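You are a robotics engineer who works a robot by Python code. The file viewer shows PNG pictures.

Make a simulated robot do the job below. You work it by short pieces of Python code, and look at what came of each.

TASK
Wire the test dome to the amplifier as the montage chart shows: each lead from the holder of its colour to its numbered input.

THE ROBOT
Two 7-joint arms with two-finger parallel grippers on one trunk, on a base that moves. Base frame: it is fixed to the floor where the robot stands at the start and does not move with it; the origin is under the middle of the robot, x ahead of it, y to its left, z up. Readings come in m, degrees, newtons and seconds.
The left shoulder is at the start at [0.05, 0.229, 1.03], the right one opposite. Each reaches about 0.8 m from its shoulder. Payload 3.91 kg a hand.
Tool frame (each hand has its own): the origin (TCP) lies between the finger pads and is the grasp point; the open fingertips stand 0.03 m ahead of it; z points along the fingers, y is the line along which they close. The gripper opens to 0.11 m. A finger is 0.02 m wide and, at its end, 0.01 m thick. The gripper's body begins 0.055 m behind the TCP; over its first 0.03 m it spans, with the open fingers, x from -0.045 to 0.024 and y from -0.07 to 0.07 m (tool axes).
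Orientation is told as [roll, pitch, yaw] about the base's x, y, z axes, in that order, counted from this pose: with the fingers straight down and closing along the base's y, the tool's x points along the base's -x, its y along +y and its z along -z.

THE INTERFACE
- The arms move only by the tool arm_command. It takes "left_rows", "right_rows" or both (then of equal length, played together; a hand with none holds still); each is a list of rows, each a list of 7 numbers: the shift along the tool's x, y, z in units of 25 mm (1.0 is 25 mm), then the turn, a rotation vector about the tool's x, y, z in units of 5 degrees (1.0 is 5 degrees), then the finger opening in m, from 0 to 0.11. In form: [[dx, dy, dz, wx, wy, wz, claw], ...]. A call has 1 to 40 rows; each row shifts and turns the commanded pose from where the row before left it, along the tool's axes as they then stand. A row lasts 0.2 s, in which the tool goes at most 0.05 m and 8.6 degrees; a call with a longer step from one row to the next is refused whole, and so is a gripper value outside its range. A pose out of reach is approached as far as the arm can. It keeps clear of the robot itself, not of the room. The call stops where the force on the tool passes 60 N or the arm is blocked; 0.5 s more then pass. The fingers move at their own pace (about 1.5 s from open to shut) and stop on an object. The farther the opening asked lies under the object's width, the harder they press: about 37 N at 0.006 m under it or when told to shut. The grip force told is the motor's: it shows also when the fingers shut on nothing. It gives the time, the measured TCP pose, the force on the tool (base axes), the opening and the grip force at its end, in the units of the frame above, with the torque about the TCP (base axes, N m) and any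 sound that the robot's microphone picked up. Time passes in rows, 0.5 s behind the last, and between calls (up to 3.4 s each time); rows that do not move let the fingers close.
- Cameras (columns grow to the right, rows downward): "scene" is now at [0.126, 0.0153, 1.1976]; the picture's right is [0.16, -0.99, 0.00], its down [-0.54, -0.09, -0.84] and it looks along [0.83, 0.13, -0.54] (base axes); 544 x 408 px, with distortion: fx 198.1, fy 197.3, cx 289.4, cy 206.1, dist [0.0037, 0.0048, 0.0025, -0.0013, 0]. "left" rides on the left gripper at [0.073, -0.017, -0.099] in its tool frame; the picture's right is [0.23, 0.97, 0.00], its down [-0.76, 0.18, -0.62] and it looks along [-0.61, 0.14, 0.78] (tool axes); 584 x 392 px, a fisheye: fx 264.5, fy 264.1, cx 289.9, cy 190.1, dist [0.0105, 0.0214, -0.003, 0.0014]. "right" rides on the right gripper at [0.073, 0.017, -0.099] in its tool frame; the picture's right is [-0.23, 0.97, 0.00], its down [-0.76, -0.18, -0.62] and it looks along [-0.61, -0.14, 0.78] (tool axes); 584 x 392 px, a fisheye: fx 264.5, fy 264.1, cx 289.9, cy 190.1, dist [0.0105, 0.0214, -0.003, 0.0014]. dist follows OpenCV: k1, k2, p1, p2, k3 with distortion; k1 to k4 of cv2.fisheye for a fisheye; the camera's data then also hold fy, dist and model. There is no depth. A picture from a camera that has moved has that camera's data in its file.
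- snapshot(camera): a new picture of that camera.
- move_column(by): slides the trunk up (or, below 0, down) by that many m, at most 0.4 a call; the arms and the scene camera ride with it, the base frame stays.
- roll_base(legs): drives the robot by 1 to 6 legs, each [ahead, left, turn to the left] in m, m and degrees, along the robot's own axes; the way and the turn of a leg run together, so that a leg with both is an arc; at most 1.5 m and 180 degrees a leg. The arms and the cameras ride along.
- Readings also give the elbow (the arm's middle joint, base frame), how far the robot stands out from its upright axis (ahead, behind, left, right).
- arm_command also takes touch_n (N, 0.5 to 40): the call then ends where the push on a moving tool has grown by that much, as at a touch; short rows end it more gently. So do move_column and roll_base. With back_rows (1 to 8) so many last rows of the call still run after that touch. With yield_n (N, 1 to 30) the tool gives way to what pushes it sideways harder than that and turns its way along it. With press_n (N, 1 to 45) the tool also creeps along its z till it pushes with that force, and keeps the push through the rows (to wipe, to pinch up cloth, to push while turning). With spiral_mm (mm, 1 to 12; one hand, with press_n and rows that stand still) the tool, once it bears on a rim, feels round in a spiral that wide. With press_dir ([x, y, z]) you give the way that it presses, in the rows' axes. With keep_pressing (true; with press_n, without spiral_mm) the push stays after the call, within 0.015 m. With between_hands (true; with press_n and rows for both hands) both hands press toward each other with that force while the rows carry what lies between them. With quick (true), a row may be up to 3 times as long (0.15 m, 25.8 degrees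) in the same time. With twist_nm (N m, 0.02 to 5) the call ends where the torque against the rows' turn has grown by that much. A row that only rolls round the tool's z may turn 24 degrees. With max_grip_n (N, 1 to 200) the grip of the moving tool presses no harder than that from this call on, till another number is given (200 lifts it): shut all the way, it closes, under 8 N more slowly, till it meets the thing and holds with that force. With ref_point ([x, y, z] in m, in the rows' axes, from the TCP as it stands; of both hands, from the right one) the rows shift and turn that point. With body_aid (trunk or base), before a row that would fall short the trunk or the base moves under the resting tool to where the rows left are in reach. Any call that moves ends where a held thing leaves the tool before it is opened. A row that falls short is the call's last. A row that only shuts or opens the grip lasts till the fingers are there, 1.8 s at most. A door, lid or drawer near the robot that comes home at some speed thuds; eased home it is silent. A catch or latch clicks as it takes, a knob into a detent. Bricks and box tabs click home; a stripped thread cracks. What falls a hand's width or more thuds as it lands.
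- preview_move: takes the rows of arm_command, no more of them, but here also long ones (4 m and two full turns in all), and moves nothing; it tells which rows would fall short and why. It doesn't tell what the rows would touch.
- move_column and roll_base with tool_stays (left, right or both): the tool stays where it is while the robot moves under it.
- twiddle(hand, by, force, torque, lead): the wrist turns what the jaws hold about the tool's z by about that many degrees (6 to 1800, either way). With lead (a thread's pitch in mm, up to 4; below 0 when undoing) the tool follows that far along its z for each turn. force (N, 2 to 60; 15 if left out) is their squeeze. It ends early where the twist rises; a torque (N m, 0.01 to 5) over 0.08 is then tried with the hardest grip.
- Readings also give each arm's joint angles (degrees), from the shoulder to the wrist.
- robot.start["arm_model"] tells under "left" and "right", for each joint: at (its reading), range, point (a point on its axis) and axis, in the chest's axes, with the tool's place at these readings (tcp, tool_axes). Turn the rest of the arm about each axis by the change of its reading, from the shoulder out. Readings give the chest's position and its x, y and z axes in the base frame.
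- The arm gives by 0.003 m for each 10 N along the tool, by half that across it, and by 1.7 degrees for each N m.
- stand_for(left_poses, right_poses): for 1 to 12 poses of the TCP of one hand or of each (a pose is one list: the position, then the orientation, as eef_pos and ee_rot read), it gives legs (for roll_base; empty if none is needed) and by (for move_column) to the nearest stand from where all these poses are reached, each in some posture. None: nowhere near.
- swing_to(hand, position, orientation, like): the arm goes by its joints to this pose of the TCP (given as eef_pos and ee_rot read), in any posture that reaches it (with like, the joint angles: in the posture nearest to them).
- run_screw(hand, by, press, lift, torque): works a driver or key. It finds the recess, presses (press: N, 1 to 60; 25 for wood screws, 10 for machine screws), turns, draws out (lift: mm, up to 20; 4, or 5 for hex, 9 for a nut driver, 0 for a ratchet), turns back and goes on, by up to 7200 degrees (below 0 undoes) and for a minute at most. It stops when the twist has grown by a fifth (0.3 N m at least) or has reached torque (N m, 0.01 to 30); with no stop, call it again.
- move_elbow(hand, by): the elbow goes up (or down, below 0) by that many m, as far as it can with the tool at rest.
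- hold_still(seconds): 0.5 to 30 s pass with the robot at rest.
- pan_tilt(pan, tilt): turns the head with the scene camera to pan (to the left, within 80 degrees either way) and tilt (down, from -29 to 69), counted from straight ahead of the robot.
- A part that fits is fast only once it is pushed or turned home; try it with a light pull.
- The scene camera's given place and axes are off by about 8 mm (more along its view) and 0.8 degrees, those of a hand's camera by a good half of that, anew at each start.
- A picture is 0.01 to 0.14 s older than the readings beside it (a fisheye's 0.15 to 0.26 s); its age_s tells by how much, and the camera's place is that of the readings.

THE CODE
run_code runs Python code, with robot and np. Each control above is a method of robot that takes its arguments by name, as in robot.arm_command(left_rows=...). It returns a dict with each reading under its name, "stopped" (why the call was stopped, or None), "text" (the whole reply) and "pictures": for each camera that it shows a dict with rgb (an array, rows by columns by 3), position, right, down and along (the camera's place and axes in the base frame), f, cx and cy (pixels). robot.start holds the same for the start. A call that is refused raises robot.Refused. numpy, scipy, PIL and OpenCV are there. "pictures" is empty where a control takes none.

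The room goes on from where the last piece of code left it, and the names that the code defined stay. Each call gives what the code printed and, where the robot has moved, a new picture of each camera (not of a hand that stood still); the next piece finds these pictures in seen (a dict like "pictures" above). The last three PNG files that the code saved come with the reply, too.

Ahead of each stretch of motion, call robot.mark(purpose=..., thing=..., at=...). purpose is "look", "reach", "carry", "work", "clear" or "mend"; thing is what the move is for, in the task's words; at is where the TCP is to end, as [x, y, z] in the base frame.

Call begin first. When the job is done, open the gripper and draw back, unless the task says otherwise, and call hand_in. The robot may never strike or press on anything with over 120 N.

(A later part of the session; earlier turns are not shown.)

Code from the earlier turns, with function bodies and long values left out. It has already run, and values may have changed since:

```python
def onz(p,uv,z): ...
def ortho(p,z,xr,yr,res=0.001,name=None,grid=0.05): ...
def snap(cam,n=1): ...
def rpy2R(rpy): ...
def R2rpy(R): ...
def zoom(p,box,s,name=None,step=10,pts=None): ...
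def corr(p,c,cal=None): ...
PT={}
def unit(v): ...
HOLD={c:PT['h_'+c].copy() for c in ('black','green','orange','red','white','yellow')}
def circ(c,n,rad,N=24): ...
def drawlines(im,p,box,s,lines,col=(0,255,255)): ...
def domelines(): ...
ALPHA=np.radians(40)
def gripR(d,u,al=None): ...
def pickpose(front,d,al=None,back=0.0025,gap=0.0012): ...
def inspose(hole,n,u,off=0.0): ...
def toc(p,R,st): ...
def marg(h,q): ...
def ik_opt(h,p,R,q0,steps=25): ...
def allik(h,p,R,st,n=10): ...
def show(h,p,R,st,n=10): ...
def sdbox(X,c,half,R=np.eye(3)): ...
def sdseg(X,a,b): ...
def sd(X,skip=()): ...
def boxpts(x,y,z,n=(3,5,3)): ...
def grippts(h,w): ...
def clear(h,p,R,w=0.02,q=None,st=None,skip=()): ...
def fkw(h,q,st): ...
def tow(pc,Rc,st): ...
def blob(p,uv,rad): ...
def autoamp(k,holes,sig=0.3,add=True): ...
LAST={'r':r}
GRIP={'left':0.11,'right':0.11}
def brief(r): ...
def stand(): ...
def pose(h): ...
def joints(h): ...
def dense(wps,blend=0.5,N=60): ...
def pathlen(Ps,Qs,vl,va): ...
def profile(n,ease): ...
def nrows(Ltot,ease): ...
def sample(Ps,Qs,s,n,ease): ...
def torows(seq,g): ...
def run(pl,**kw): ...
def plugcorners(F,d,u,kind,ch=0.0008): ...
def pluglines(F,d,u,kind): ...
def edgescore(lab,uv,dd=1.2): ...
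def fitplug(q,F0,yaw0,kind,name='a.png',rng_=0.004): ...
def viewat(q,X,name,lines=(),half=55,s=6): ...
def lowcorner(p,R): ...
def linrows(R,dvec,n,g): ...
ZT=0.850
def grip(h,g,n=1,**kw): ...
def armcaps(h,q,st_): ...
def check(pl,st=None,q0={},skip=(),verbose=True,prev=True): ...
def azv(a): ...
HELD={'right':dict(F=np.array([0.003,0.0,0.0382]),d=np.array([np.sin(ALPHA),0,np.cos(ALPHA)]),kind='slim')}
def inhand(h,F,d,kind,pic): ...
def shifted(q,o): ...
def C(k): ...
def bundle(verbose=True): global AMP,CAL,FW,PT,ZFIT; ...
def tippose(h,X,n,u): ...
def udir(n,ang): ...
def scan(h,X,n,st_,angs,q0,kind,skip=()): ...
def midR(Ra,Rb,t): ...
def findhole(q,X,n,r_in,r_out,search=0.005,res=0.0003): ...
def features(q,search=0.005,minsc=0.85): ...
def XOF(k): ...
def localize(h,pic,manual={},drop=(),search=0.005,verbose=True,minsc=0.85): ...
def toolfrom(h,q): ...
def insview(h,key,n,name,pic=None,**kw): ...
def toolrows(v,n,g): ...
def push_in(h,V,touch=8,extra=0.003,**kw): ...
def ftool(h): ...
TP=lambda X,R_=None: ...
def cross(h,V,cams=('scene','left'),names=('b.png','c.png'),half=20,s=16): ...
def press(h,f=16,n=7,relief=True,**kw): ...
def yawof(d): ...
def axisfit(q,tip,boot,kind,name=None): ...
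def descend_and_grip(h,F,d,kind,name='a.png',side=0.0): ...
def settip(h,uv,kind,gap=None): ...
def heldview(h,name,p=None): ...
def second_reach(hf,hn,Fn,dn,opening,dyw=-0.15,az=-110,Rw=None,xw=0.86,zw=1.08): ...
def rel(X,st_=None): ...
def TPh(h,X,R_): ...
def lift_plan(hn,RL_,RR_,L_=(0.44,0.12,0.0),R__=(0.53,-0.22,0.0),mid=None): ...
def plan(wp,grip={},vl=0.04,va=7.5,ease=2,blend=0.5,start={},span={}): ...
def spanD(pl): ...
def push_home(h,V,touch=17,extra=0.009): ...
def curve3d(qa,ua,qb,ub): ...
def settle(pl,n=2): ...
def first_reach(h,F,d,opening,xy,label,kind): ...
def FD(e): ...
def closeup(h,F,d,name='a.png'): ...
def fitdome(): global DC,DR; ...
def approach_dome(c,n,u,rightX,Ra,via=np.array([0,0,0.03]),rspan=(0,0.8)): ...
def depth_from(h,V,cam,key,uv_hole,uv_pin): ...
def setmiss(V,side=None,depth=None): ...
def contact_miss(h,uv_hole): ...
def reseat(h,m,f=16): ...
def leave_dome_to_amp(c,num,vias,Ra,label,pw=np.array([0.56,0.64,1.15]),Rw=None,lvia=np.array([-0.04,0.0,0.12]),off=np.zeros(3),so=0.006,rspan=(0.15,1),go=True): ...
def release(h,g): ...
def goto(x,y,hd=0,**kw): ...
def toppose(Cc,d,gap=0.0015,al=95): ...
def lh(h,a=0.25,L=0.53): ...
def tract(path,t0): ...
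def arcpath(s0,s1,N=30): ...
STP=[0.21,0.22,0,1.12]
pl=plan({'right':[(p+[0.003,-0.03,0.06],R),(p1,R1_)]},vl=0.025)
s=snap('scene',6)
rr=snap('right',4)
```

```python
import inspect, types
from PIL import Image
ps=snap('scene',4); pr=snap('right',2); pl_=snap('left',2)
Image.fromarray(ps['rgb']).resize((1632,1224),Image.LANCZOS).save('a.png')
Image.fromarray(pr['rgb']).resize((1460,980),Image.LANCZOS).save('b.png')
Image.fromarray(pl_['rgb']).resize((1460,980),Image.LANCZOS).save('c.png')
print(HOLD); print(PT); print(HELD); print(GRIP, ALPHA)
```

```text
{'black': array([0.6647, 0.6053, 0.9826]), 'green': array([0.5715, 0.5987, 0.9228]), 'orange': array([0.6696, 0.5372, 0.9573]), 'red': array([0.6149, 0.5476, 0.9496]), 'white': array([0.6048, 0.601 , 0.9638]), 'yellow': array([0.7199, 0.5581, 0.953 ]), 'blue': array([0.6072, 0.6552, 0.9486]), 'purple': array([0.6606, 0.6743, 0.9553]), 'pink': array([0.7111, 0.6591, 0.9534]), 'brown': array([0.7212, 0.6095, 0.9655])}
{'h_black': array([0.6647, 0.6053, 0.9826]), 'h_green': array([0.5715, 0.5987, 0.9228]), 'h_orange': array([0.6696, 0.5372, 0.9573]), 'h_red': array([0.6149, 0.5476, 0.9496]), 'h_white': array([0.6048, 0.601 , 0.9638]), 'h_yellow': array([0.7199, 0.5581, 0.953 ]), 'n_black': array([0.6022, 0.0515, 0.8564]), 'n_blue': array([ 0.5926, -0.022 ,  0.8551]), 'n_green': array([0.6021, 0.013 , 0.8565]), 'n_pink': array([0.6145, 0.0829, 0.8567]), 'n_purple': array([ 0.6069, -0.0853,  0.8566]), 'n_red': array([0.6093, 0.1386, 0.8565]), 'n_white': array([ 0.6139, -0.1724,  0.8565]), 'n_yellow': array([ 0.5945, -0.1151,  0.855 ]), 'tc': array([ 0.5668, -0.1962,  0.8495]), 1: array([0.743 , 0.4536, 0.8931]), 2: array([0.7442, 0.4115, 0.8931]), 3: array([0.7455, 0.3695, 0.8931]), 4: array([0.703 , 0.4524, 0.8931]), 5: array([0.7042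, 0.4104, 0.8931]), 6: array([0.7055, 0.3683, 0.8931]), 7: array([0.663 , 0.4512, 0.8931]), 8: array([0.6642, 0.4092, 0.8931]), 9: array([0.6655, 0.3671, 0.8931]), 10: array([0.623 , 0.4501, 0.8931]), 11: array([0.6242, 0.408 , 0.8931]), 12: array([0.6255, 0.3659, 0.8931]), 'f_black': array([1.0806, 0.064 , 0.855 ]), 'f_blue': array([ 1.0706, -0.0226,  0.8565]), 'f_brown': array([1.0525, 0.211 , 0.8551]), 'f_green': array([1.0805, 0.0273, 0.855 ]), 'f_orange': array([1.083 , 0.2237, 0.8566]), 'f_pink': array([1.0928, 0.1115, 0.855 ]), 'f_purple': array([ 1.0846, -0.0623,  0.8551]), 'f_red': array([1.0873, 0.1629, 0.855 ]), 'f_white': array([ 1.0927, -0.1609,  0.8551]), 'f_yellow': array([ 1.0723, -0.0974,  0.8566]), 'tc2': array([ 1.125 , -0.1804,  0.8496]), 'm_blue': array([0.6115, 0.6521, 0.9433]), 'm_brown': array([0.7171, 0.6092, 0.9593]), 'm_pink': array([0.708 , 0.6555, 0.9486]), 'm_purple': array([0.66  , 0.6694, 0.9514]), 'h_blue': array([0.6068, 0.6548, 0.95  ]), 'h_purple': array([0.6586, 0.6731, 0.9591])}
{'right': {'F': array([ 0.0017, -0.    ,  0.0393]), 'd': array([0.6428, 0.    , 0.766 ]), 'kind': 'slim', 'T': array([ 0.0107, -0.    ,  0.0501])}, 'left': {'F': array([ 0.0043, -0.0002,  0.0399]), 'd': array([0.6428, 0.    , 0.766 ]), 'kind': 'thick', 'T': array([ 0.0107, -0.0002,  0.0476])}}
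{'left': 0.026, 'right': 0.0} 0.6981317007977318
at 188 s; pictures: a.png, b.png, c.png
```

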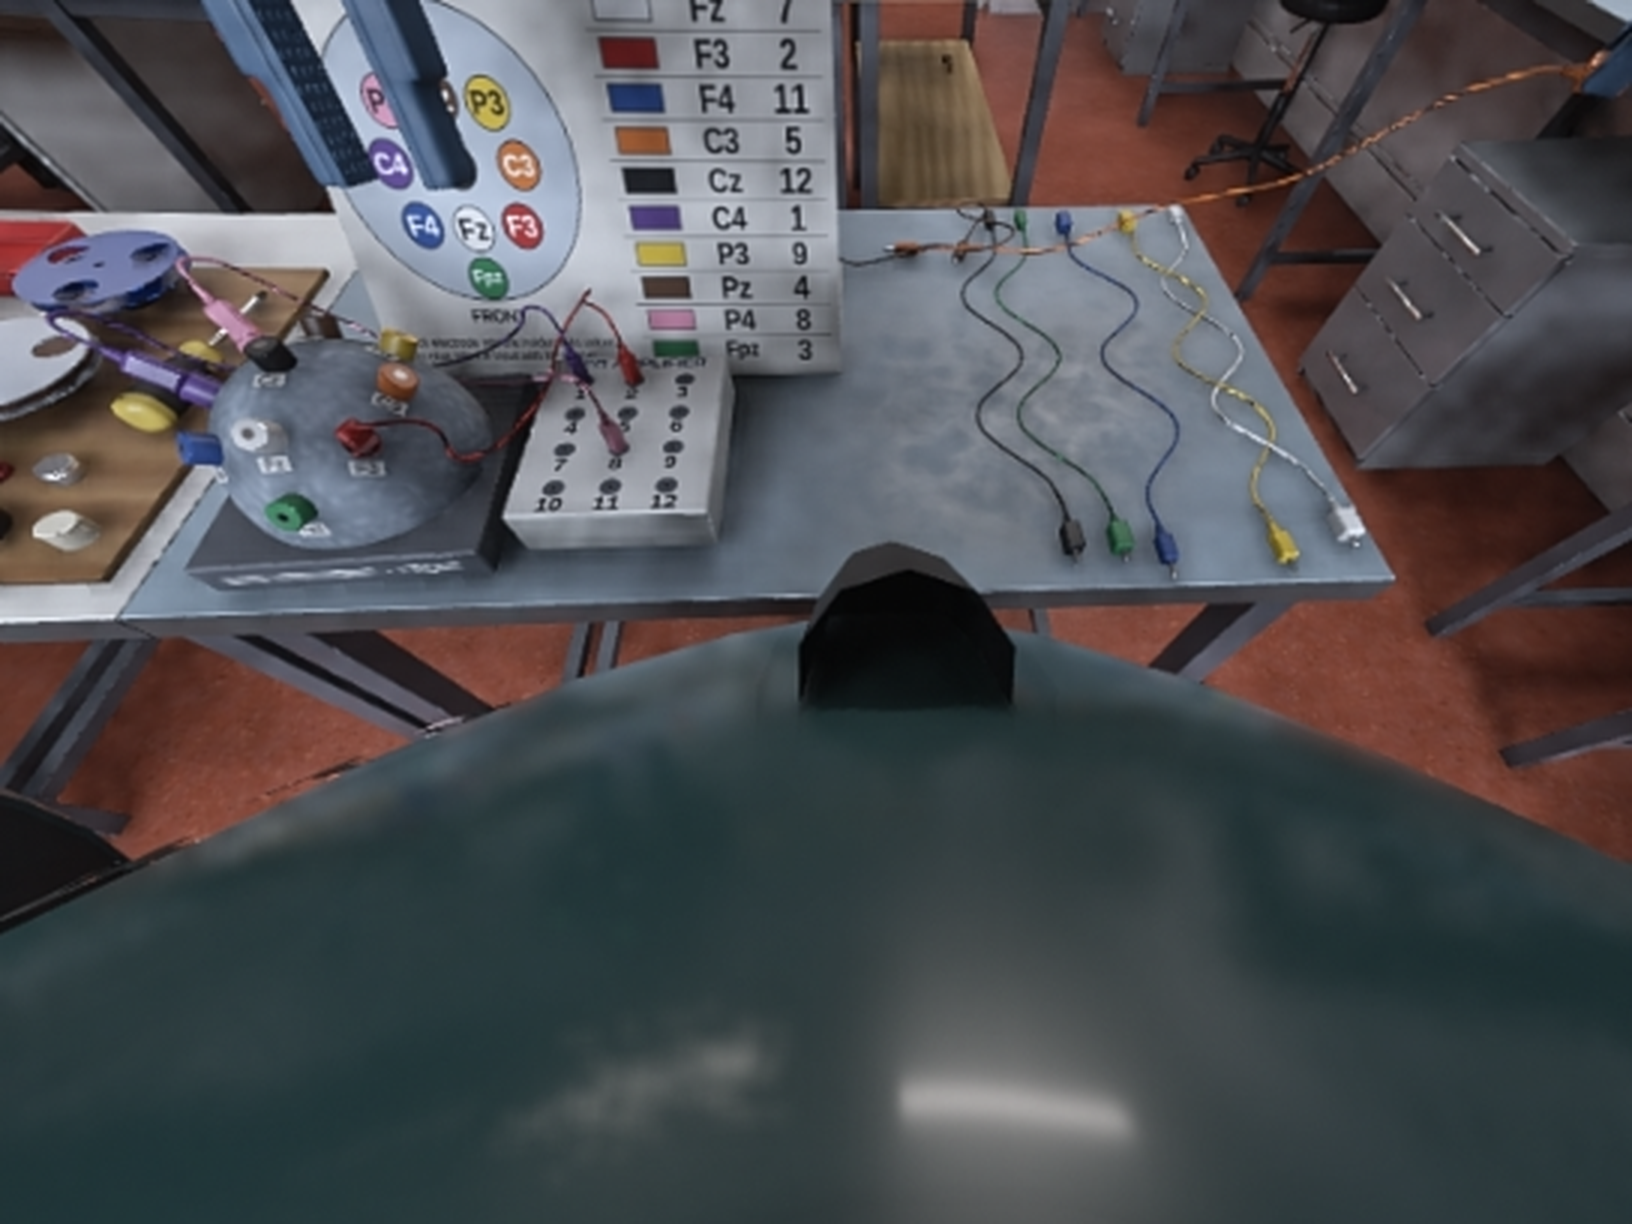

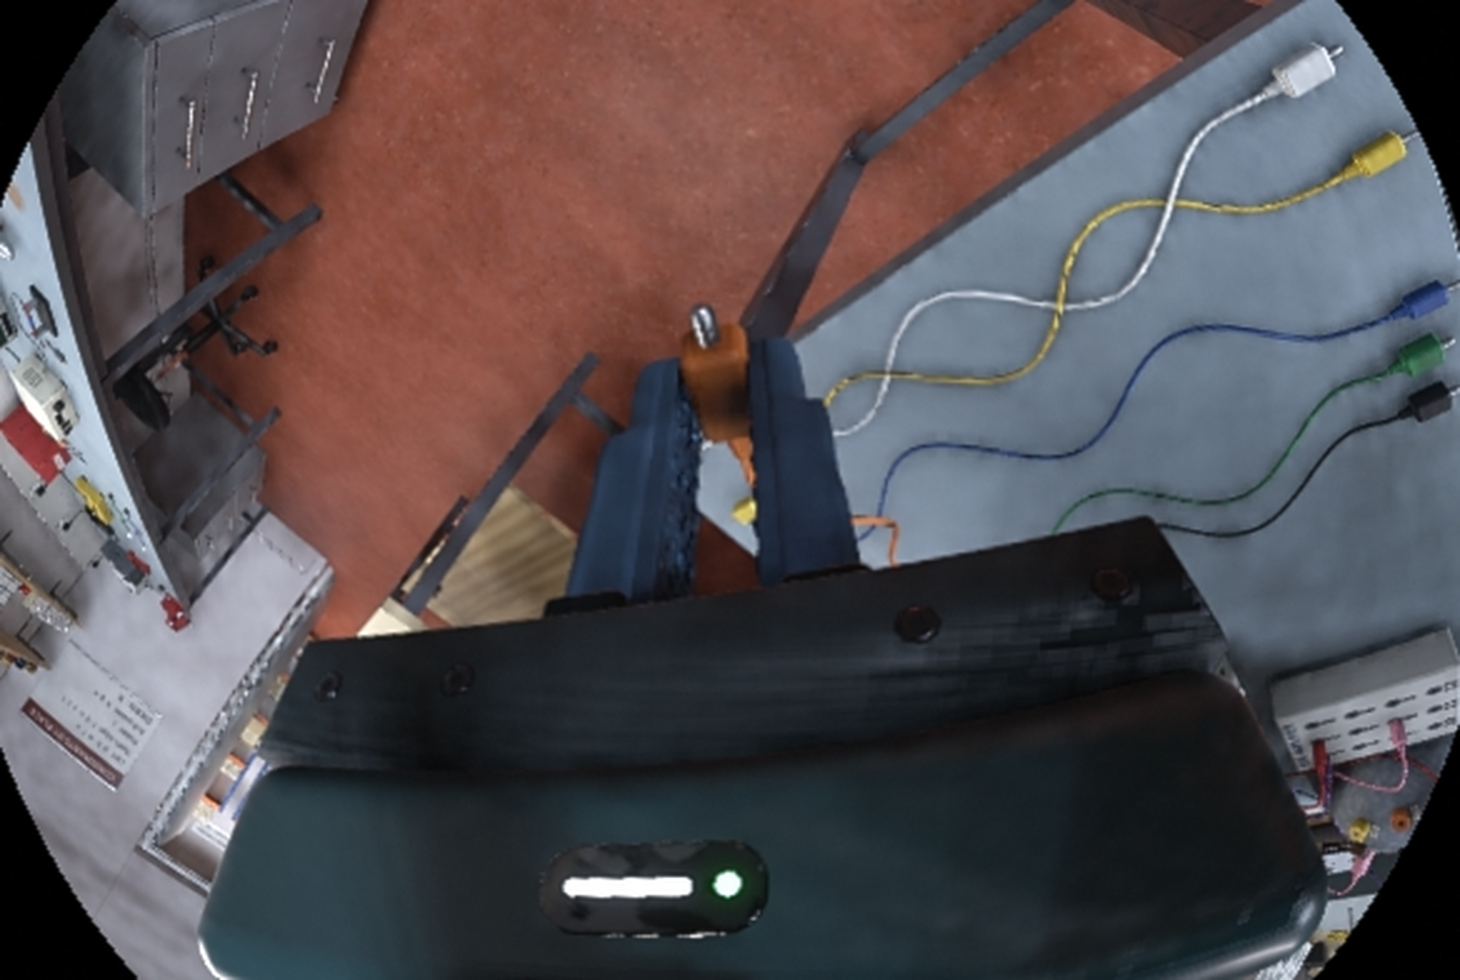

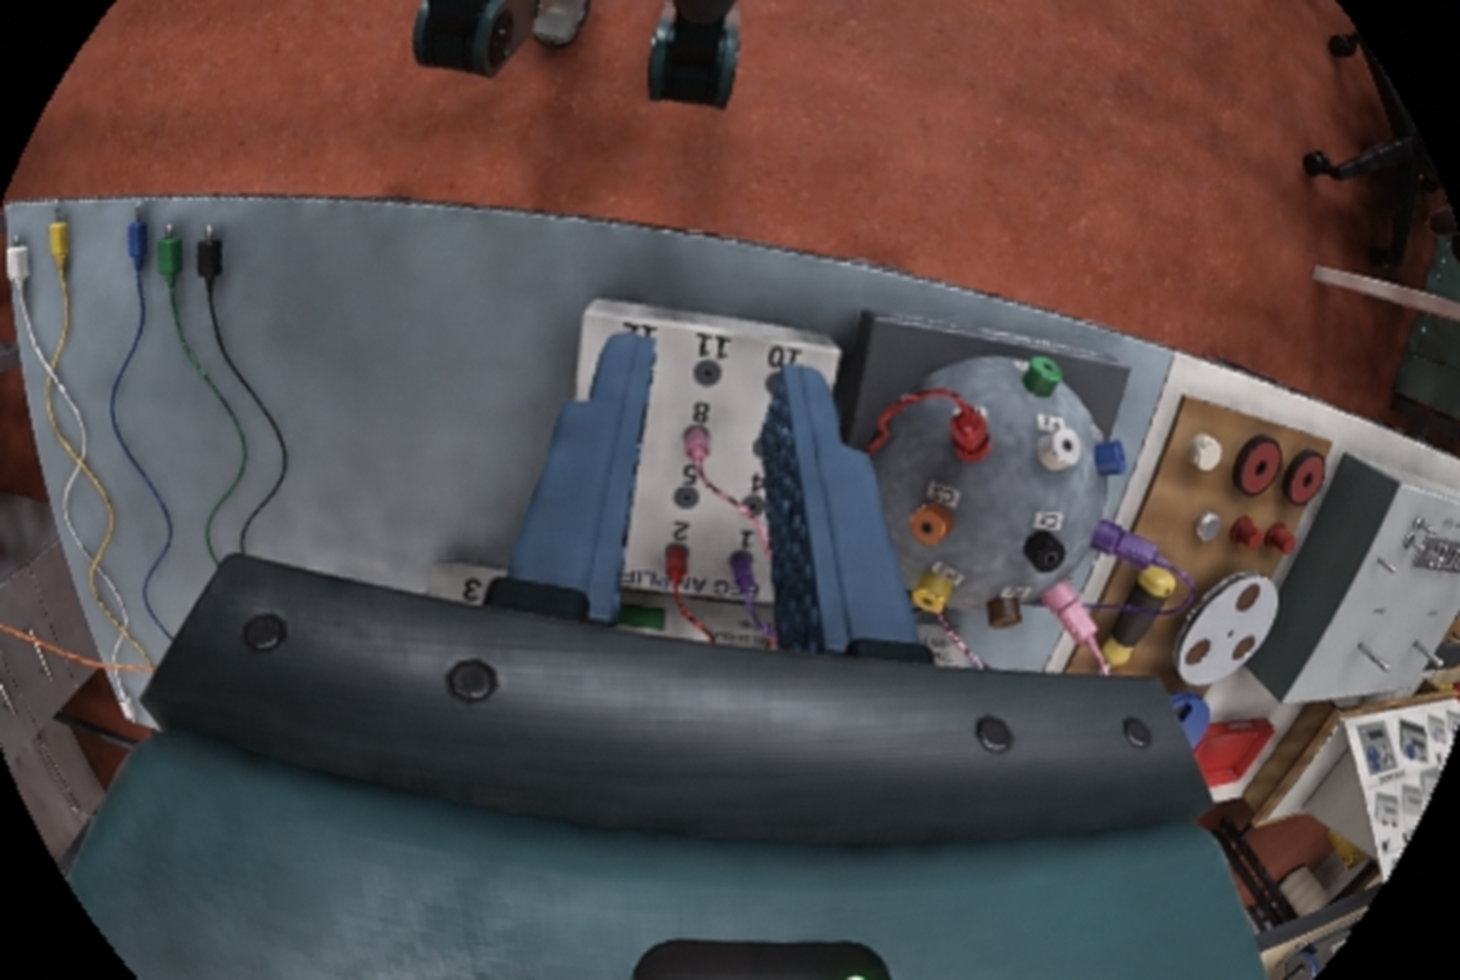

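```python
ps=snap('scene',8)
zoom(ps,(270,55,410,110),11,'a.png')
```

```text
at 188 s; pictures: a.png
```

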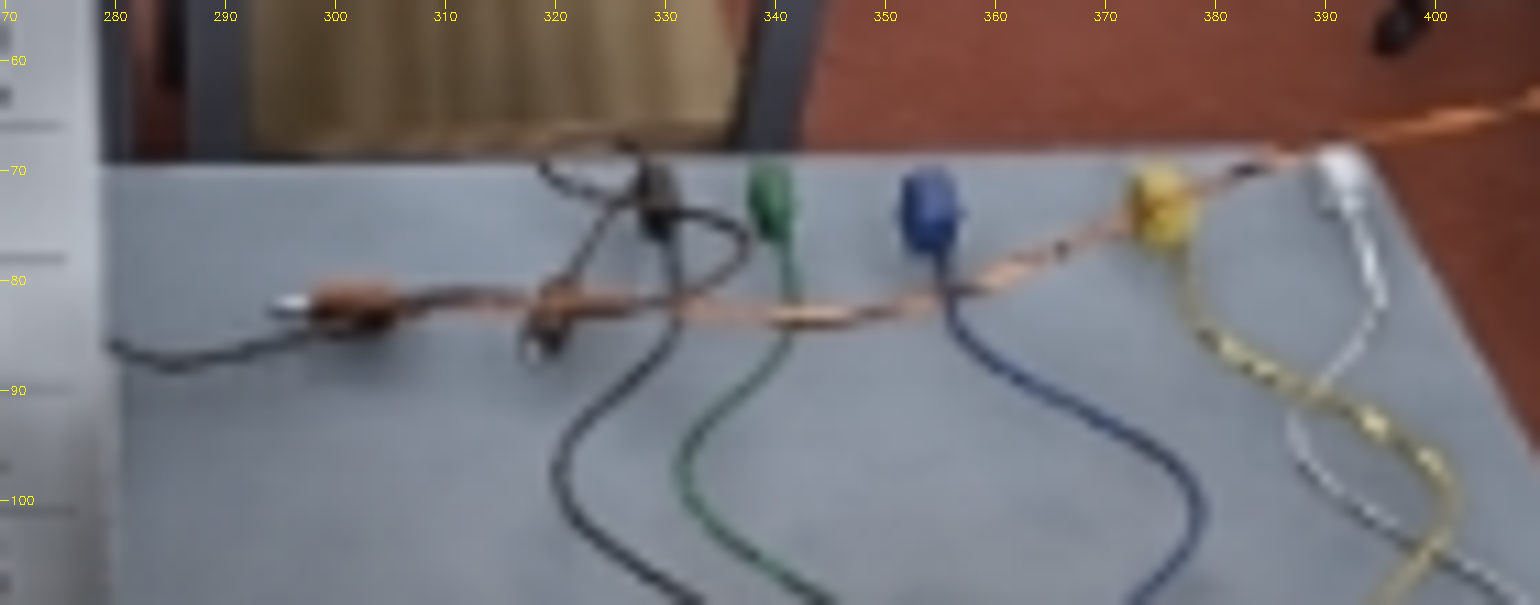

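```python
p,R=pose('right'); Rd=toppose(np.array([0.61,0.17]),azv(180))[1]
print(R2rpy(Rd), stand())
wp=[(np.array([0.675,-0.135,1.12]),midR(R,Rd,0.4)),(np.array([0.585,0.02,1.14]),midR(R,Rd,0.8)),(np.array([0.535,0.15,1.15]),Rd)]
pl=plan({'right':wp},vl=0.03,va=6)
check(pl)
path=[a+b[:,2]*0.022 for a,b in pl['seq']['right']]
print(np.c_[np.array(path),tract(path,(1.017,0.135))].round(3))
```

```text
[ 0. -5. -0.] [0.2081, 0.2181, np.float64(-0.8250847010545246), 1.1218]
right rows 19 marg 14 err 0.000 q [129.  28. -89. 111. 124. -95.  84.] {'fing': (0.223, 'table', 0), 'body': (0.278, 'table', 0), 'cam': (0.322, 'table', 0), 'arm': (0.275, 'table', 0)}
arm-arm 0.084 at 18
preview: every row is in reach
[[ 0.808 -0.262  1.078  1.017  0.135 90.   ]
 [ 0.801 -0.255  1.079  1.017  0.135 90.   ]
 [ 0.787 -0.241  1.082  1.017  0.135 90.   ]
 [ 0.766 -0.221  1.085  1.017  0.135 90.   ]
 [ 0.745 -0.2    1.088  1.017  0.135 90.   ]
 [ 0.724 -0.18   1.092  1.017  0.135 90.   ]
 [ 0.703 -0.159  1.095  1.017  0.135 90.   ]
 [ 0.684 -0.137  1.098  1.017  0.135 90.   ]
 [ 0.666 -0.113  1.102  1.017  0.135 90.   ]
 [ 0.651 -0.088  1.105  1.017  0.135 90.   ]
 [ 0.636 -0.063  1.108  1.017  0.135 90.   ]
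 [ 0.621 -0.038  1.111  1.017  0.135 90.   ]
 [ 0.606 -0.012  1.114  1.016  0.135 19.713]
 [ 0.592  0.014  1.117  1.009  0.133 15.924]
 [ 0.58   0.04   1.12   1.002  0.131 12.131]
 [ 0.569  0.068  1.122  0.995  0.13   8.333]
 [ 0.558  0.095  1.124  0.987  0.129  4.582]
 [ 0.548  0.123  1.126  0.976  0.129  0.9  ]
 [ 0.54   0.141  1.127  0.968  0.13  -1.521]
 [ 0.537  0.15   1.128  0.964  0.13  -2.722]]
at 188 s; pictures: scene
```

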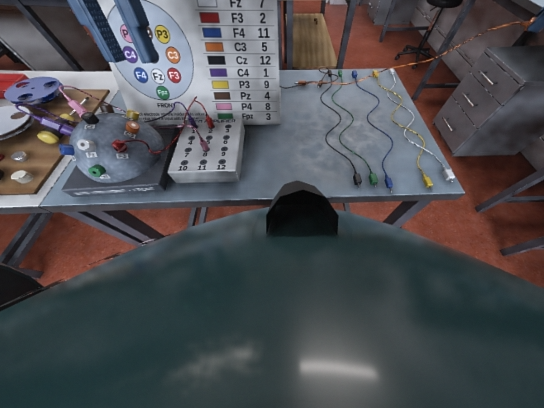

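```python
wp=[(np.array([0.675,-0.135,1.11]),midR(R,Rd,0.4)),(np.array([0.585,0.02,1.13]),midR(R,Rd,0.8)),(np.array([0.515,0.16,1.14]),Rd)]
pl=plan({'right':wp},vl=0.028,va=6)
e=check(pl)
robot.mark(purpose="carry",thing="orange lead",at=[0.515,0.16,1.14])
r=run(settle(pl,1))
ps=snap('scene',6); zoom(ps,(260,50,400,140),11,'a.png')
```

```text
right rows 21 marg 15 err 0.000 q [129.  27. -88. 115. 125. -93.  88.] {'fing': (0.221, 'table', 2), 'body': (0.277, 'table', 0), 'cam': (0.32, 'table', 2), 'arm': (0.275, 'table', 0)}
arm-arm 0.083 at 20
preview: every row is in reach
t=192.7 stopped=None base=[0.2083, 0.2187, -0.9] chest=[0.2079, 0.2179, 1.121]
 left pos=[0.5762, 0.3892, 1.1498] rot=[0.0, 15.0, -0.6] F=[-0.3, -0.5, -0.1] M=[0.01, 0.01, 0.03] w=0.0255 g=0.0 q=[126, 42, -97, 99, 133, -109, 64]
 right pos=[0.514, 0.159, 1.142] rot=[0.1, -4.9, -0.3] F=[-0.6, 0.1, 0.1] M=[0.02, 0.01, -0.05] w=0.014 g=37.2 q=[126, 27, -85, 114, 124, -95, 90]
  >right joints allow a turn about the tool's z of: [110.0, -270.0]
at 194 s; pictures: scene, right, a.png
```

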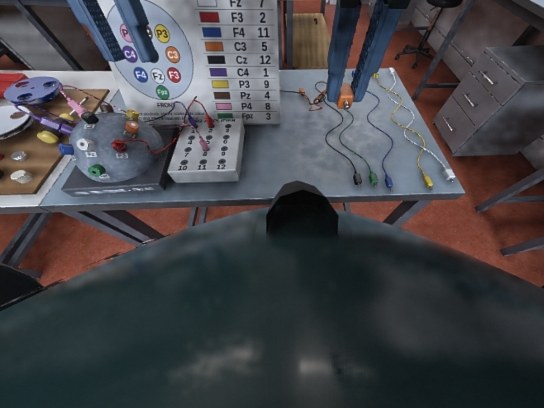

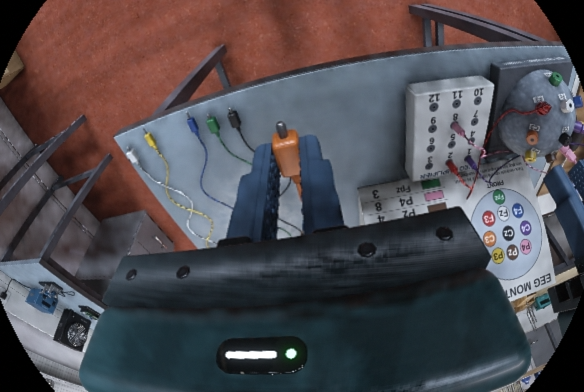

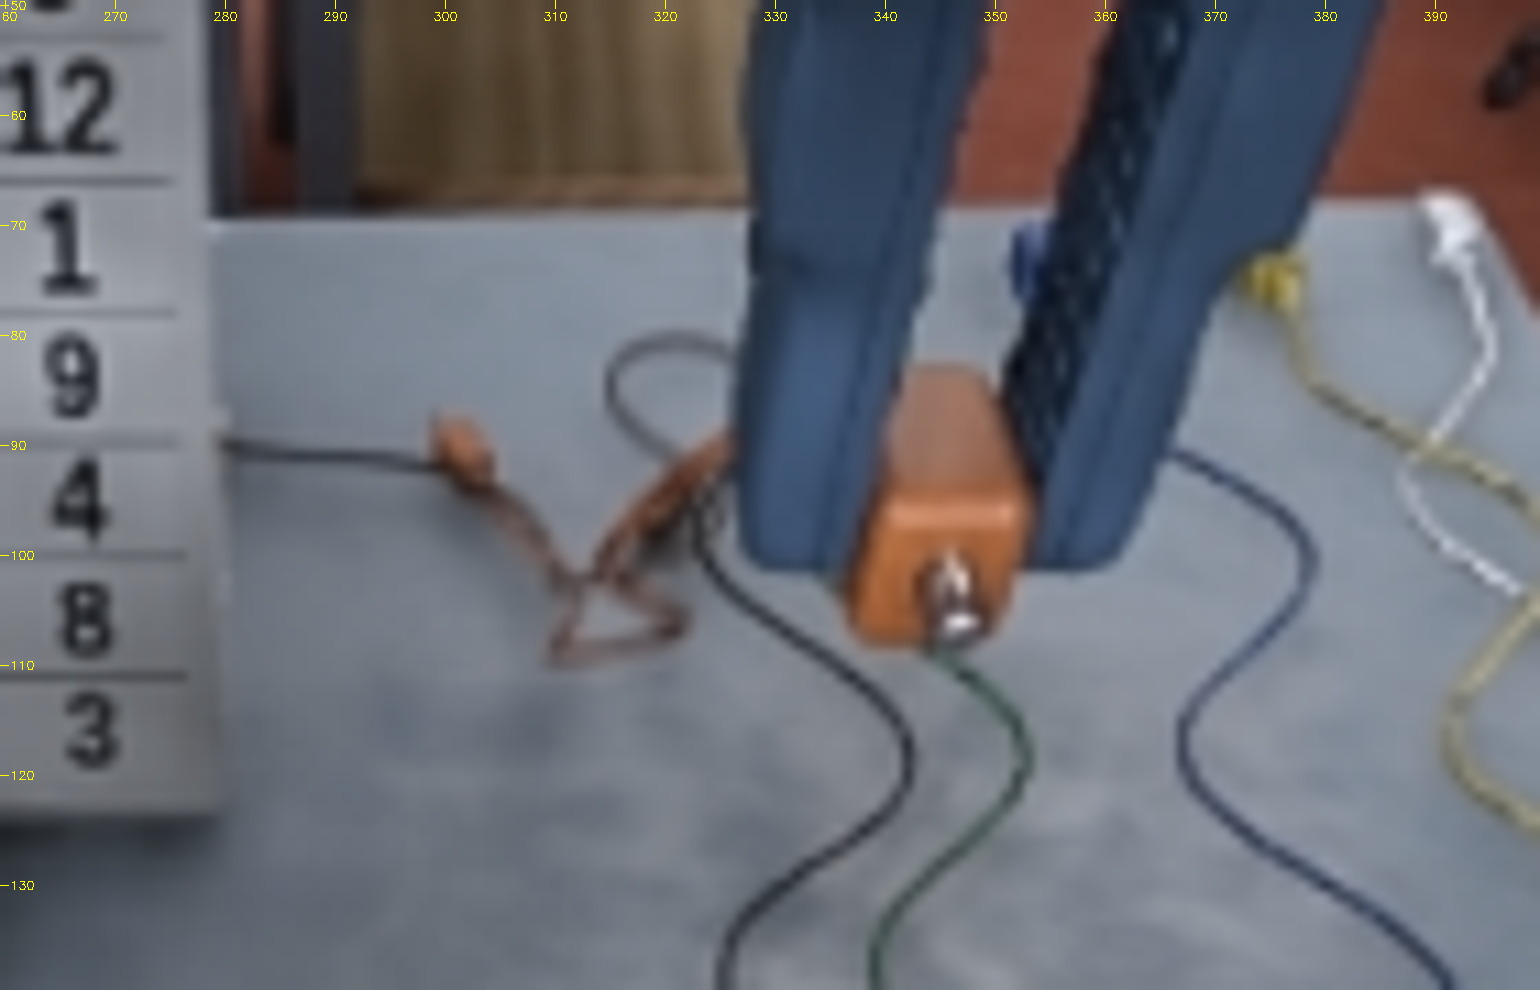

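```python
ps=snap('scene',12); 
q=dict(ps); im=ps['rgb'].astype(float); q['rgb']=np.clip((im-20)*1.7,0,255).astype(np.uint8)
zoom(q,(275,72,335,117),24,'a.png',step=5)
qs=corr(ps,'scene')
for uv in [(280,90),(299.5,87),(301.5,90),(304,94),(310,102),(318,97),(315,84),(321,80.5),(310,109),(322,106)]:
    print(uv,onz(qs,uv,ZT+0.004).round(3))
print(qs['position'])
```

```text
(280, 90) [0.973 0.24  0.854]
(299.5, 87) [0.991 0.175 0.854]
(301.5, 90) [0.973 0.169 0.854]
(304, 94) [0.951 0.161 0.854]
(310, 102) [0.907 0.145 0.854]
(318, 97) [0.934 0.117 0.854]
(315, 84) [1.009 0.121 0.854]
(321, 80.5) [1.03  0.099 0.854]
(310, 109) [0.872 0.147 0.854]
(322, 106) [0.887 0.108 0.854]
[0.3131 0.2168 1.234 ]
at 194 s; pictures: a.png
```

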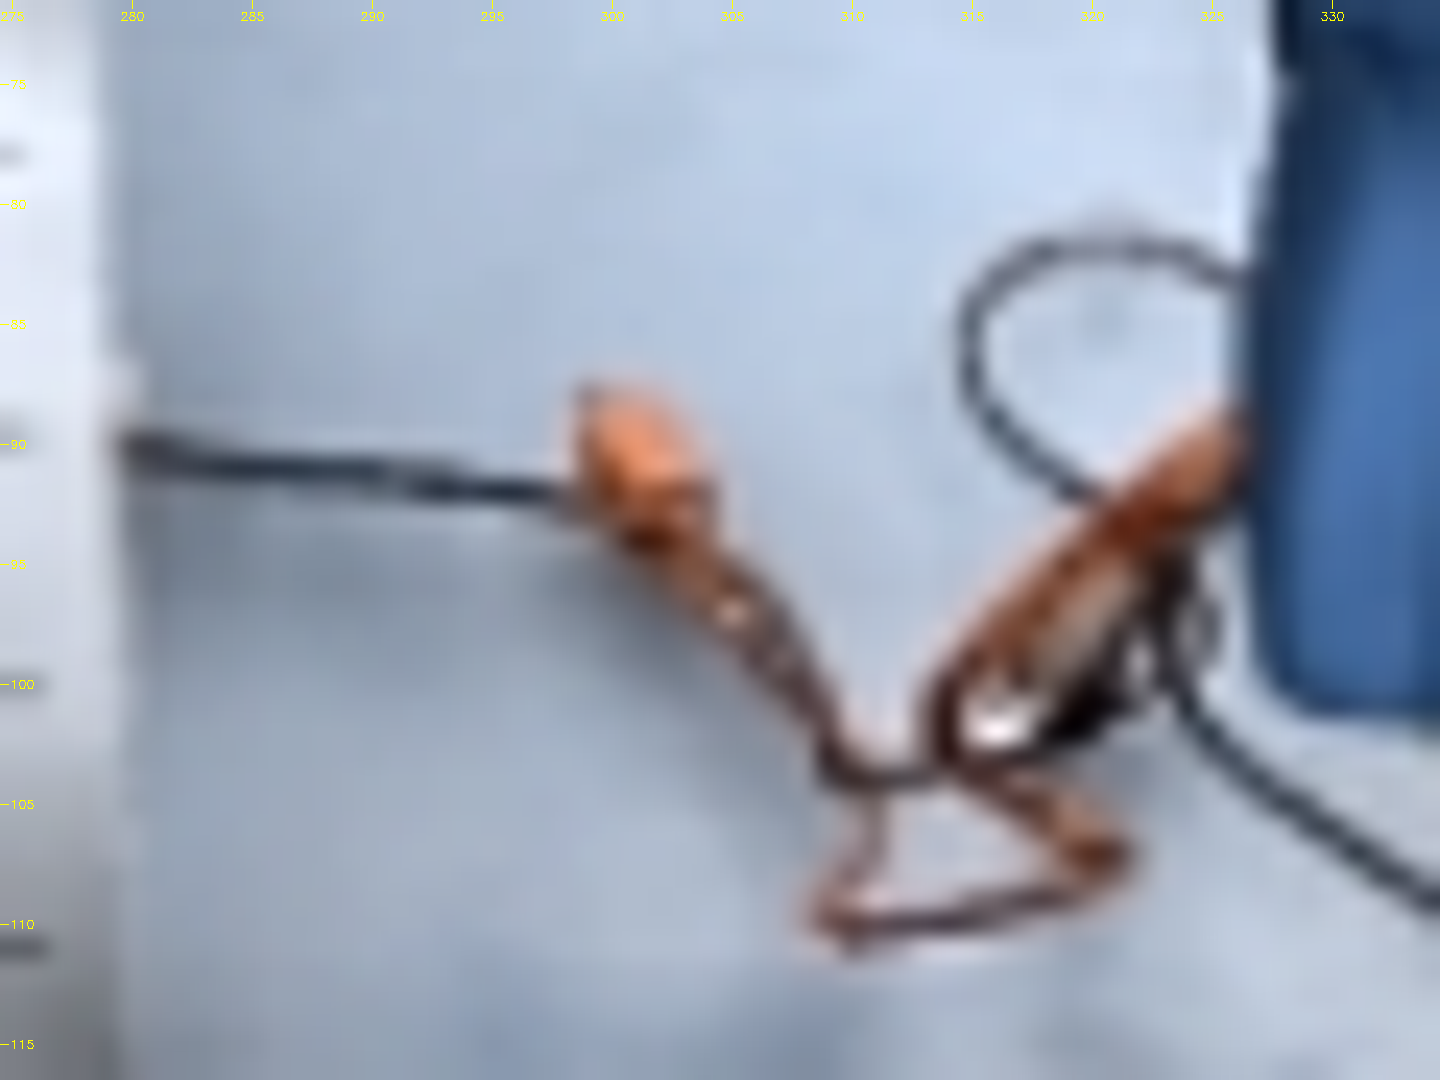

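```python
a=zoom(pr,(450,65,486,101),14,step=0); b=zoom(pr,(406,104,442,140),14,step=0); c=zoom(pr,(337,133,373,169),14,step=0)
Image.fromarray(np.hstack([a,b,c])).save('a.png')
zoom(ps,(370,65,450,190),9,'b.png')
```

```text
at 194 s; pictures: a.png, b.png
```

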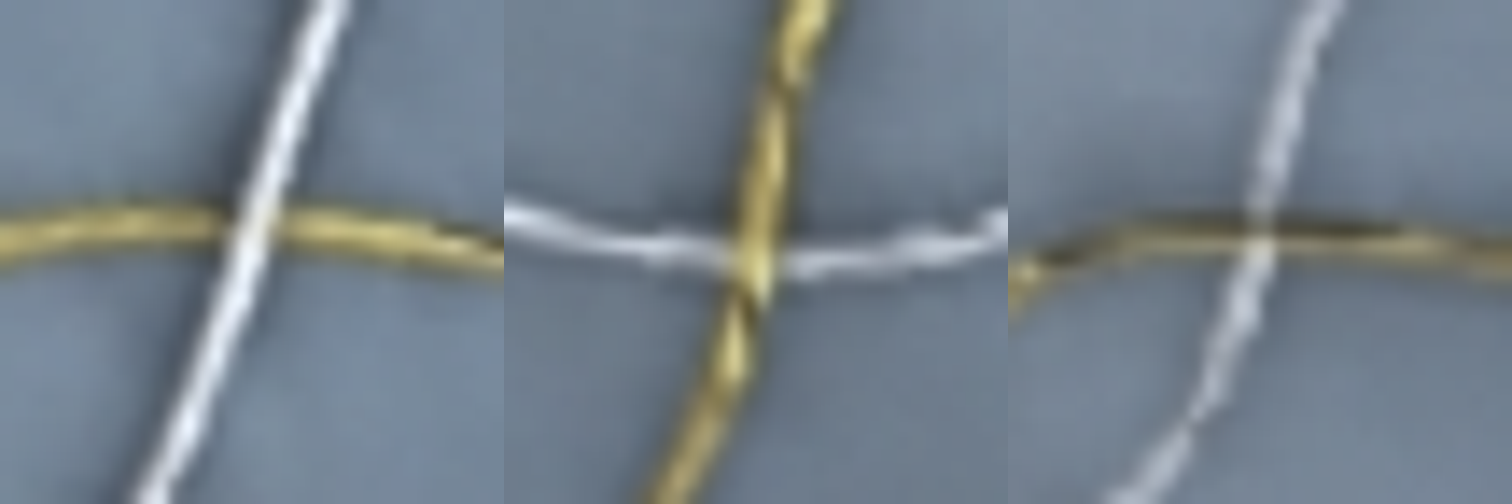

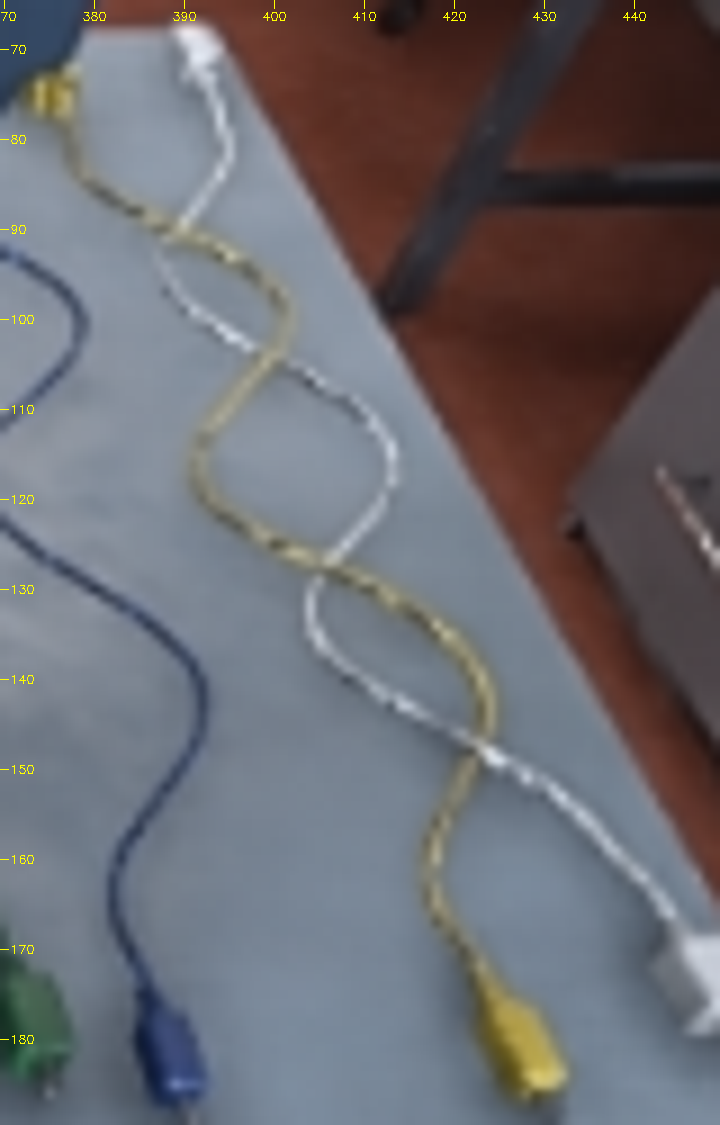

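```python
print([l for l in LAST['r']['text'].split('\n') if l.startswith(('trunk','head','stands'))])
p,R=pose('right')
for tgt,pit in [((0.58,0.165,1.38),-35),((0.62,0.165,1.46),-45),((0.68,0.165,1.58),-65)]:
    pl=plan({'right':[(np.array(tgt),rpy2R([0,pit,10]))]},vl=0.028,va=6); print(tgt); e=check(pl)
```

```text
['trunk travel left (down, up): [-0.341, 0.162]', 'stands out: [0.467, 0.295, 0.484, 0.408]', 'head pan, tilt: [0.0, 60.0]']
(0.58, 0.165, 1.38)
right rows 11 marg 12 err 0.000 q [ 148.   20.  -84.   80.  113. -102.   56.] {'fing': (0.273, 'table', 0), 'body': (0.337, 'amp', 0), 'cam': (0.393, 'amp', 0), 'arm': (0.349, 'table', 0)}
arm-arm 0.084 at 0
preview: every row is in reach
(0.62, 0.165, 1.46)
right rows 14 marg 12 err 0.000 q [ 149.   12.  -81.   59.  102. -102.   43.] {'fing': (0.273, 'table', 0), 'body': (0.337, 'amp', 0), 'cam': (0.393, 'amp', 0), 'arm': (0.349, 'table', 0)}
arm-arm 0.084 at 0
preview: every row is in reach
(0.68, 0.165, 1.58)
right rows 19 marg 6 err 0.003 q [154. -11. -71.   8.  80. -88.  13.] {'fing': (0.273, 'table', 0), 'body': (0.336, 'amp', 0), 'cam': (0.393, 'amp', 0), 'arm': (0.349, 'table', 0)}
arm-arm 0.083 at 1
preview: right hand would fall short: row 19 (row 19: the arm is stretched; short by 0.005 m and 1.0 degrees; the last pose is in reach with the trunk moved by 0.1 m; with body_aid the robot looks for a place from which the rows are in reach)
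at 194 s; pictures: scene
```

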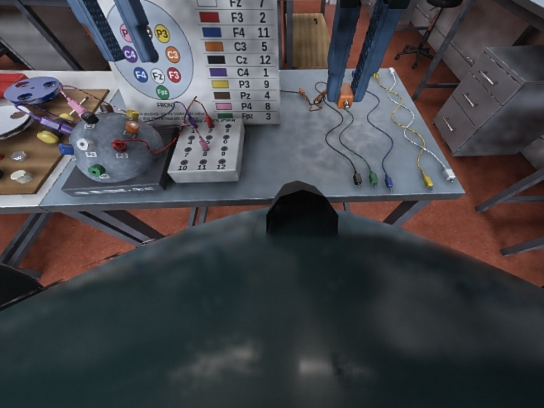

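```python
tgt=np.array([0.565,0.165,1.37])
pl=plan({'right':[(tgt,rpy2R([0,-32,10]))]},vl=0.028,va=6)
robot.mark(purpose="work",thing="orange lead, pulled out of the twist with the brown lead",at=tgt.tolist())
r=run(settle(pl,2))
def enh(p,g=1.6,o=15):
    q=dict(p); q['rgb']=np.clip((p['rgb'].astype(float)-o)*g,0,255).astype(np.uint8); return q
ps=snap('scene',10); zoom(enh(ps),(260,60,380,170),12,'a.png')
```

```text
t=196.7 stopped=None base=[0.2083, 0.2187, -0.9] chest=[0.2086, 0.2175, 1.1228]
 left pos=[0.5761, 0.3892, 1.1499] rot=[0.0, 15.0, -0.6] F=[0.2, -1.0, -0.2] M=[0.01, -0.01, 0.02] w=0.0255 g=0.0 q=[126, 42, -97, 100, 133, -109, 64]
 right pos=[0.5654, 0.164, 1.3682] rot=[-0.1, -32.1, 9.9] F=[-0.9, 0.3, 0.0] M=[0.0, 0.01, -0.01] w=0.014 g=36.8 q=[146, 20, -79, 82, 113, -106, 60]
  >right joints allow a turn about the tool's z of: [120.0, -230.0]
at 197 s; pictures: scene, right, a.png
```

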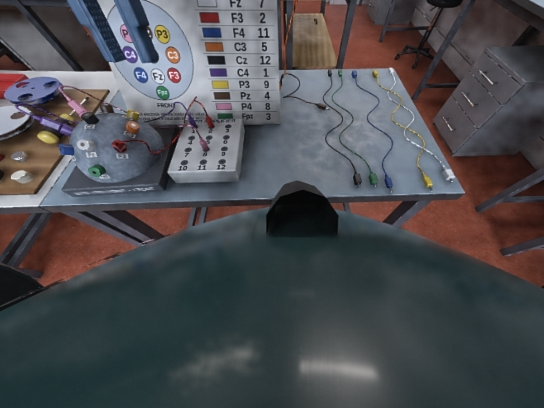

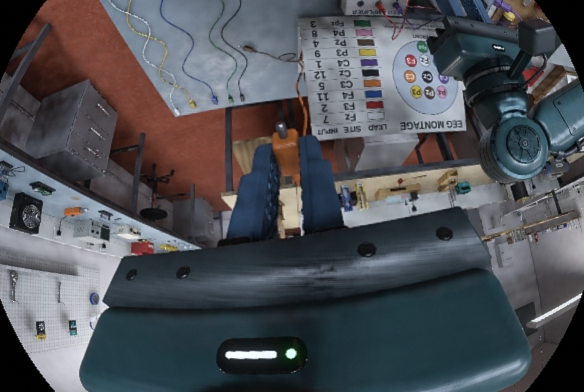

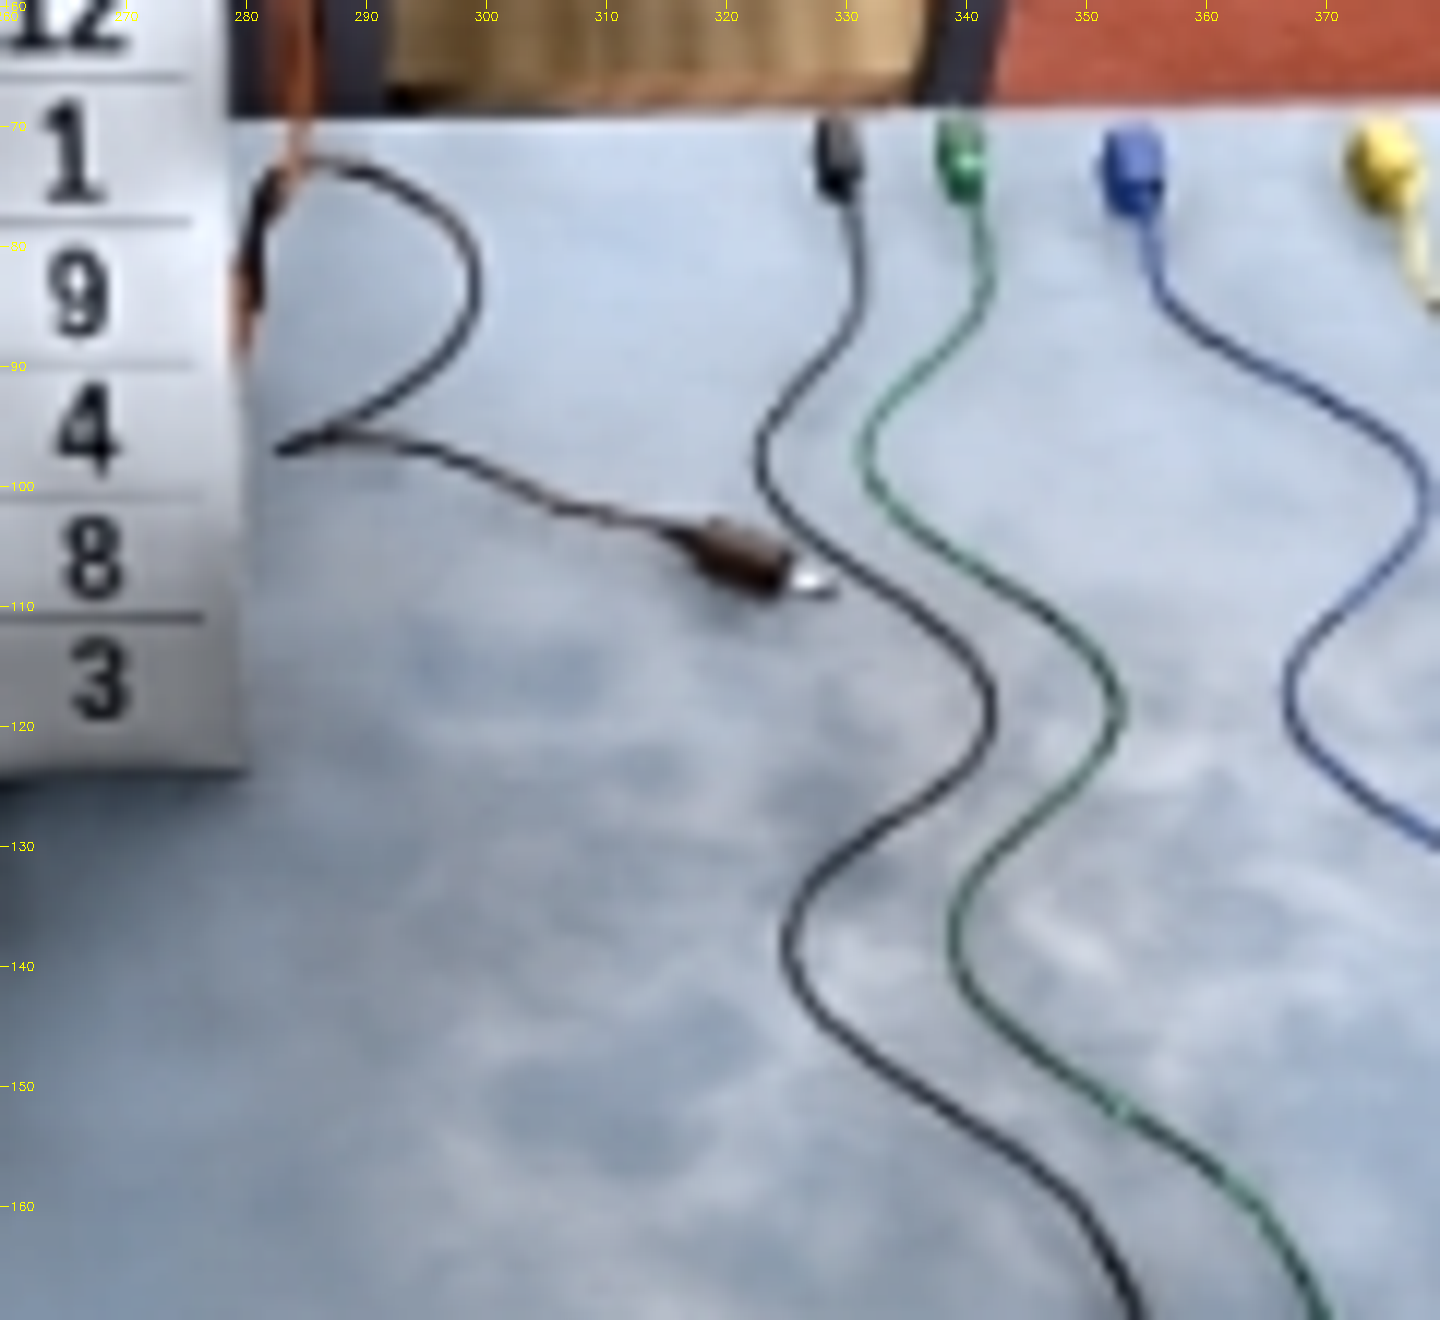

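```python
pr=snap('right',8); zoom(enh(pr,1.3),(230,15,340,125),12,'a.png')
zoom(enh(ps),(255,0,335,120),10,'b.png')
```

```text
at 197 s; pictures: a.png, b.png
```

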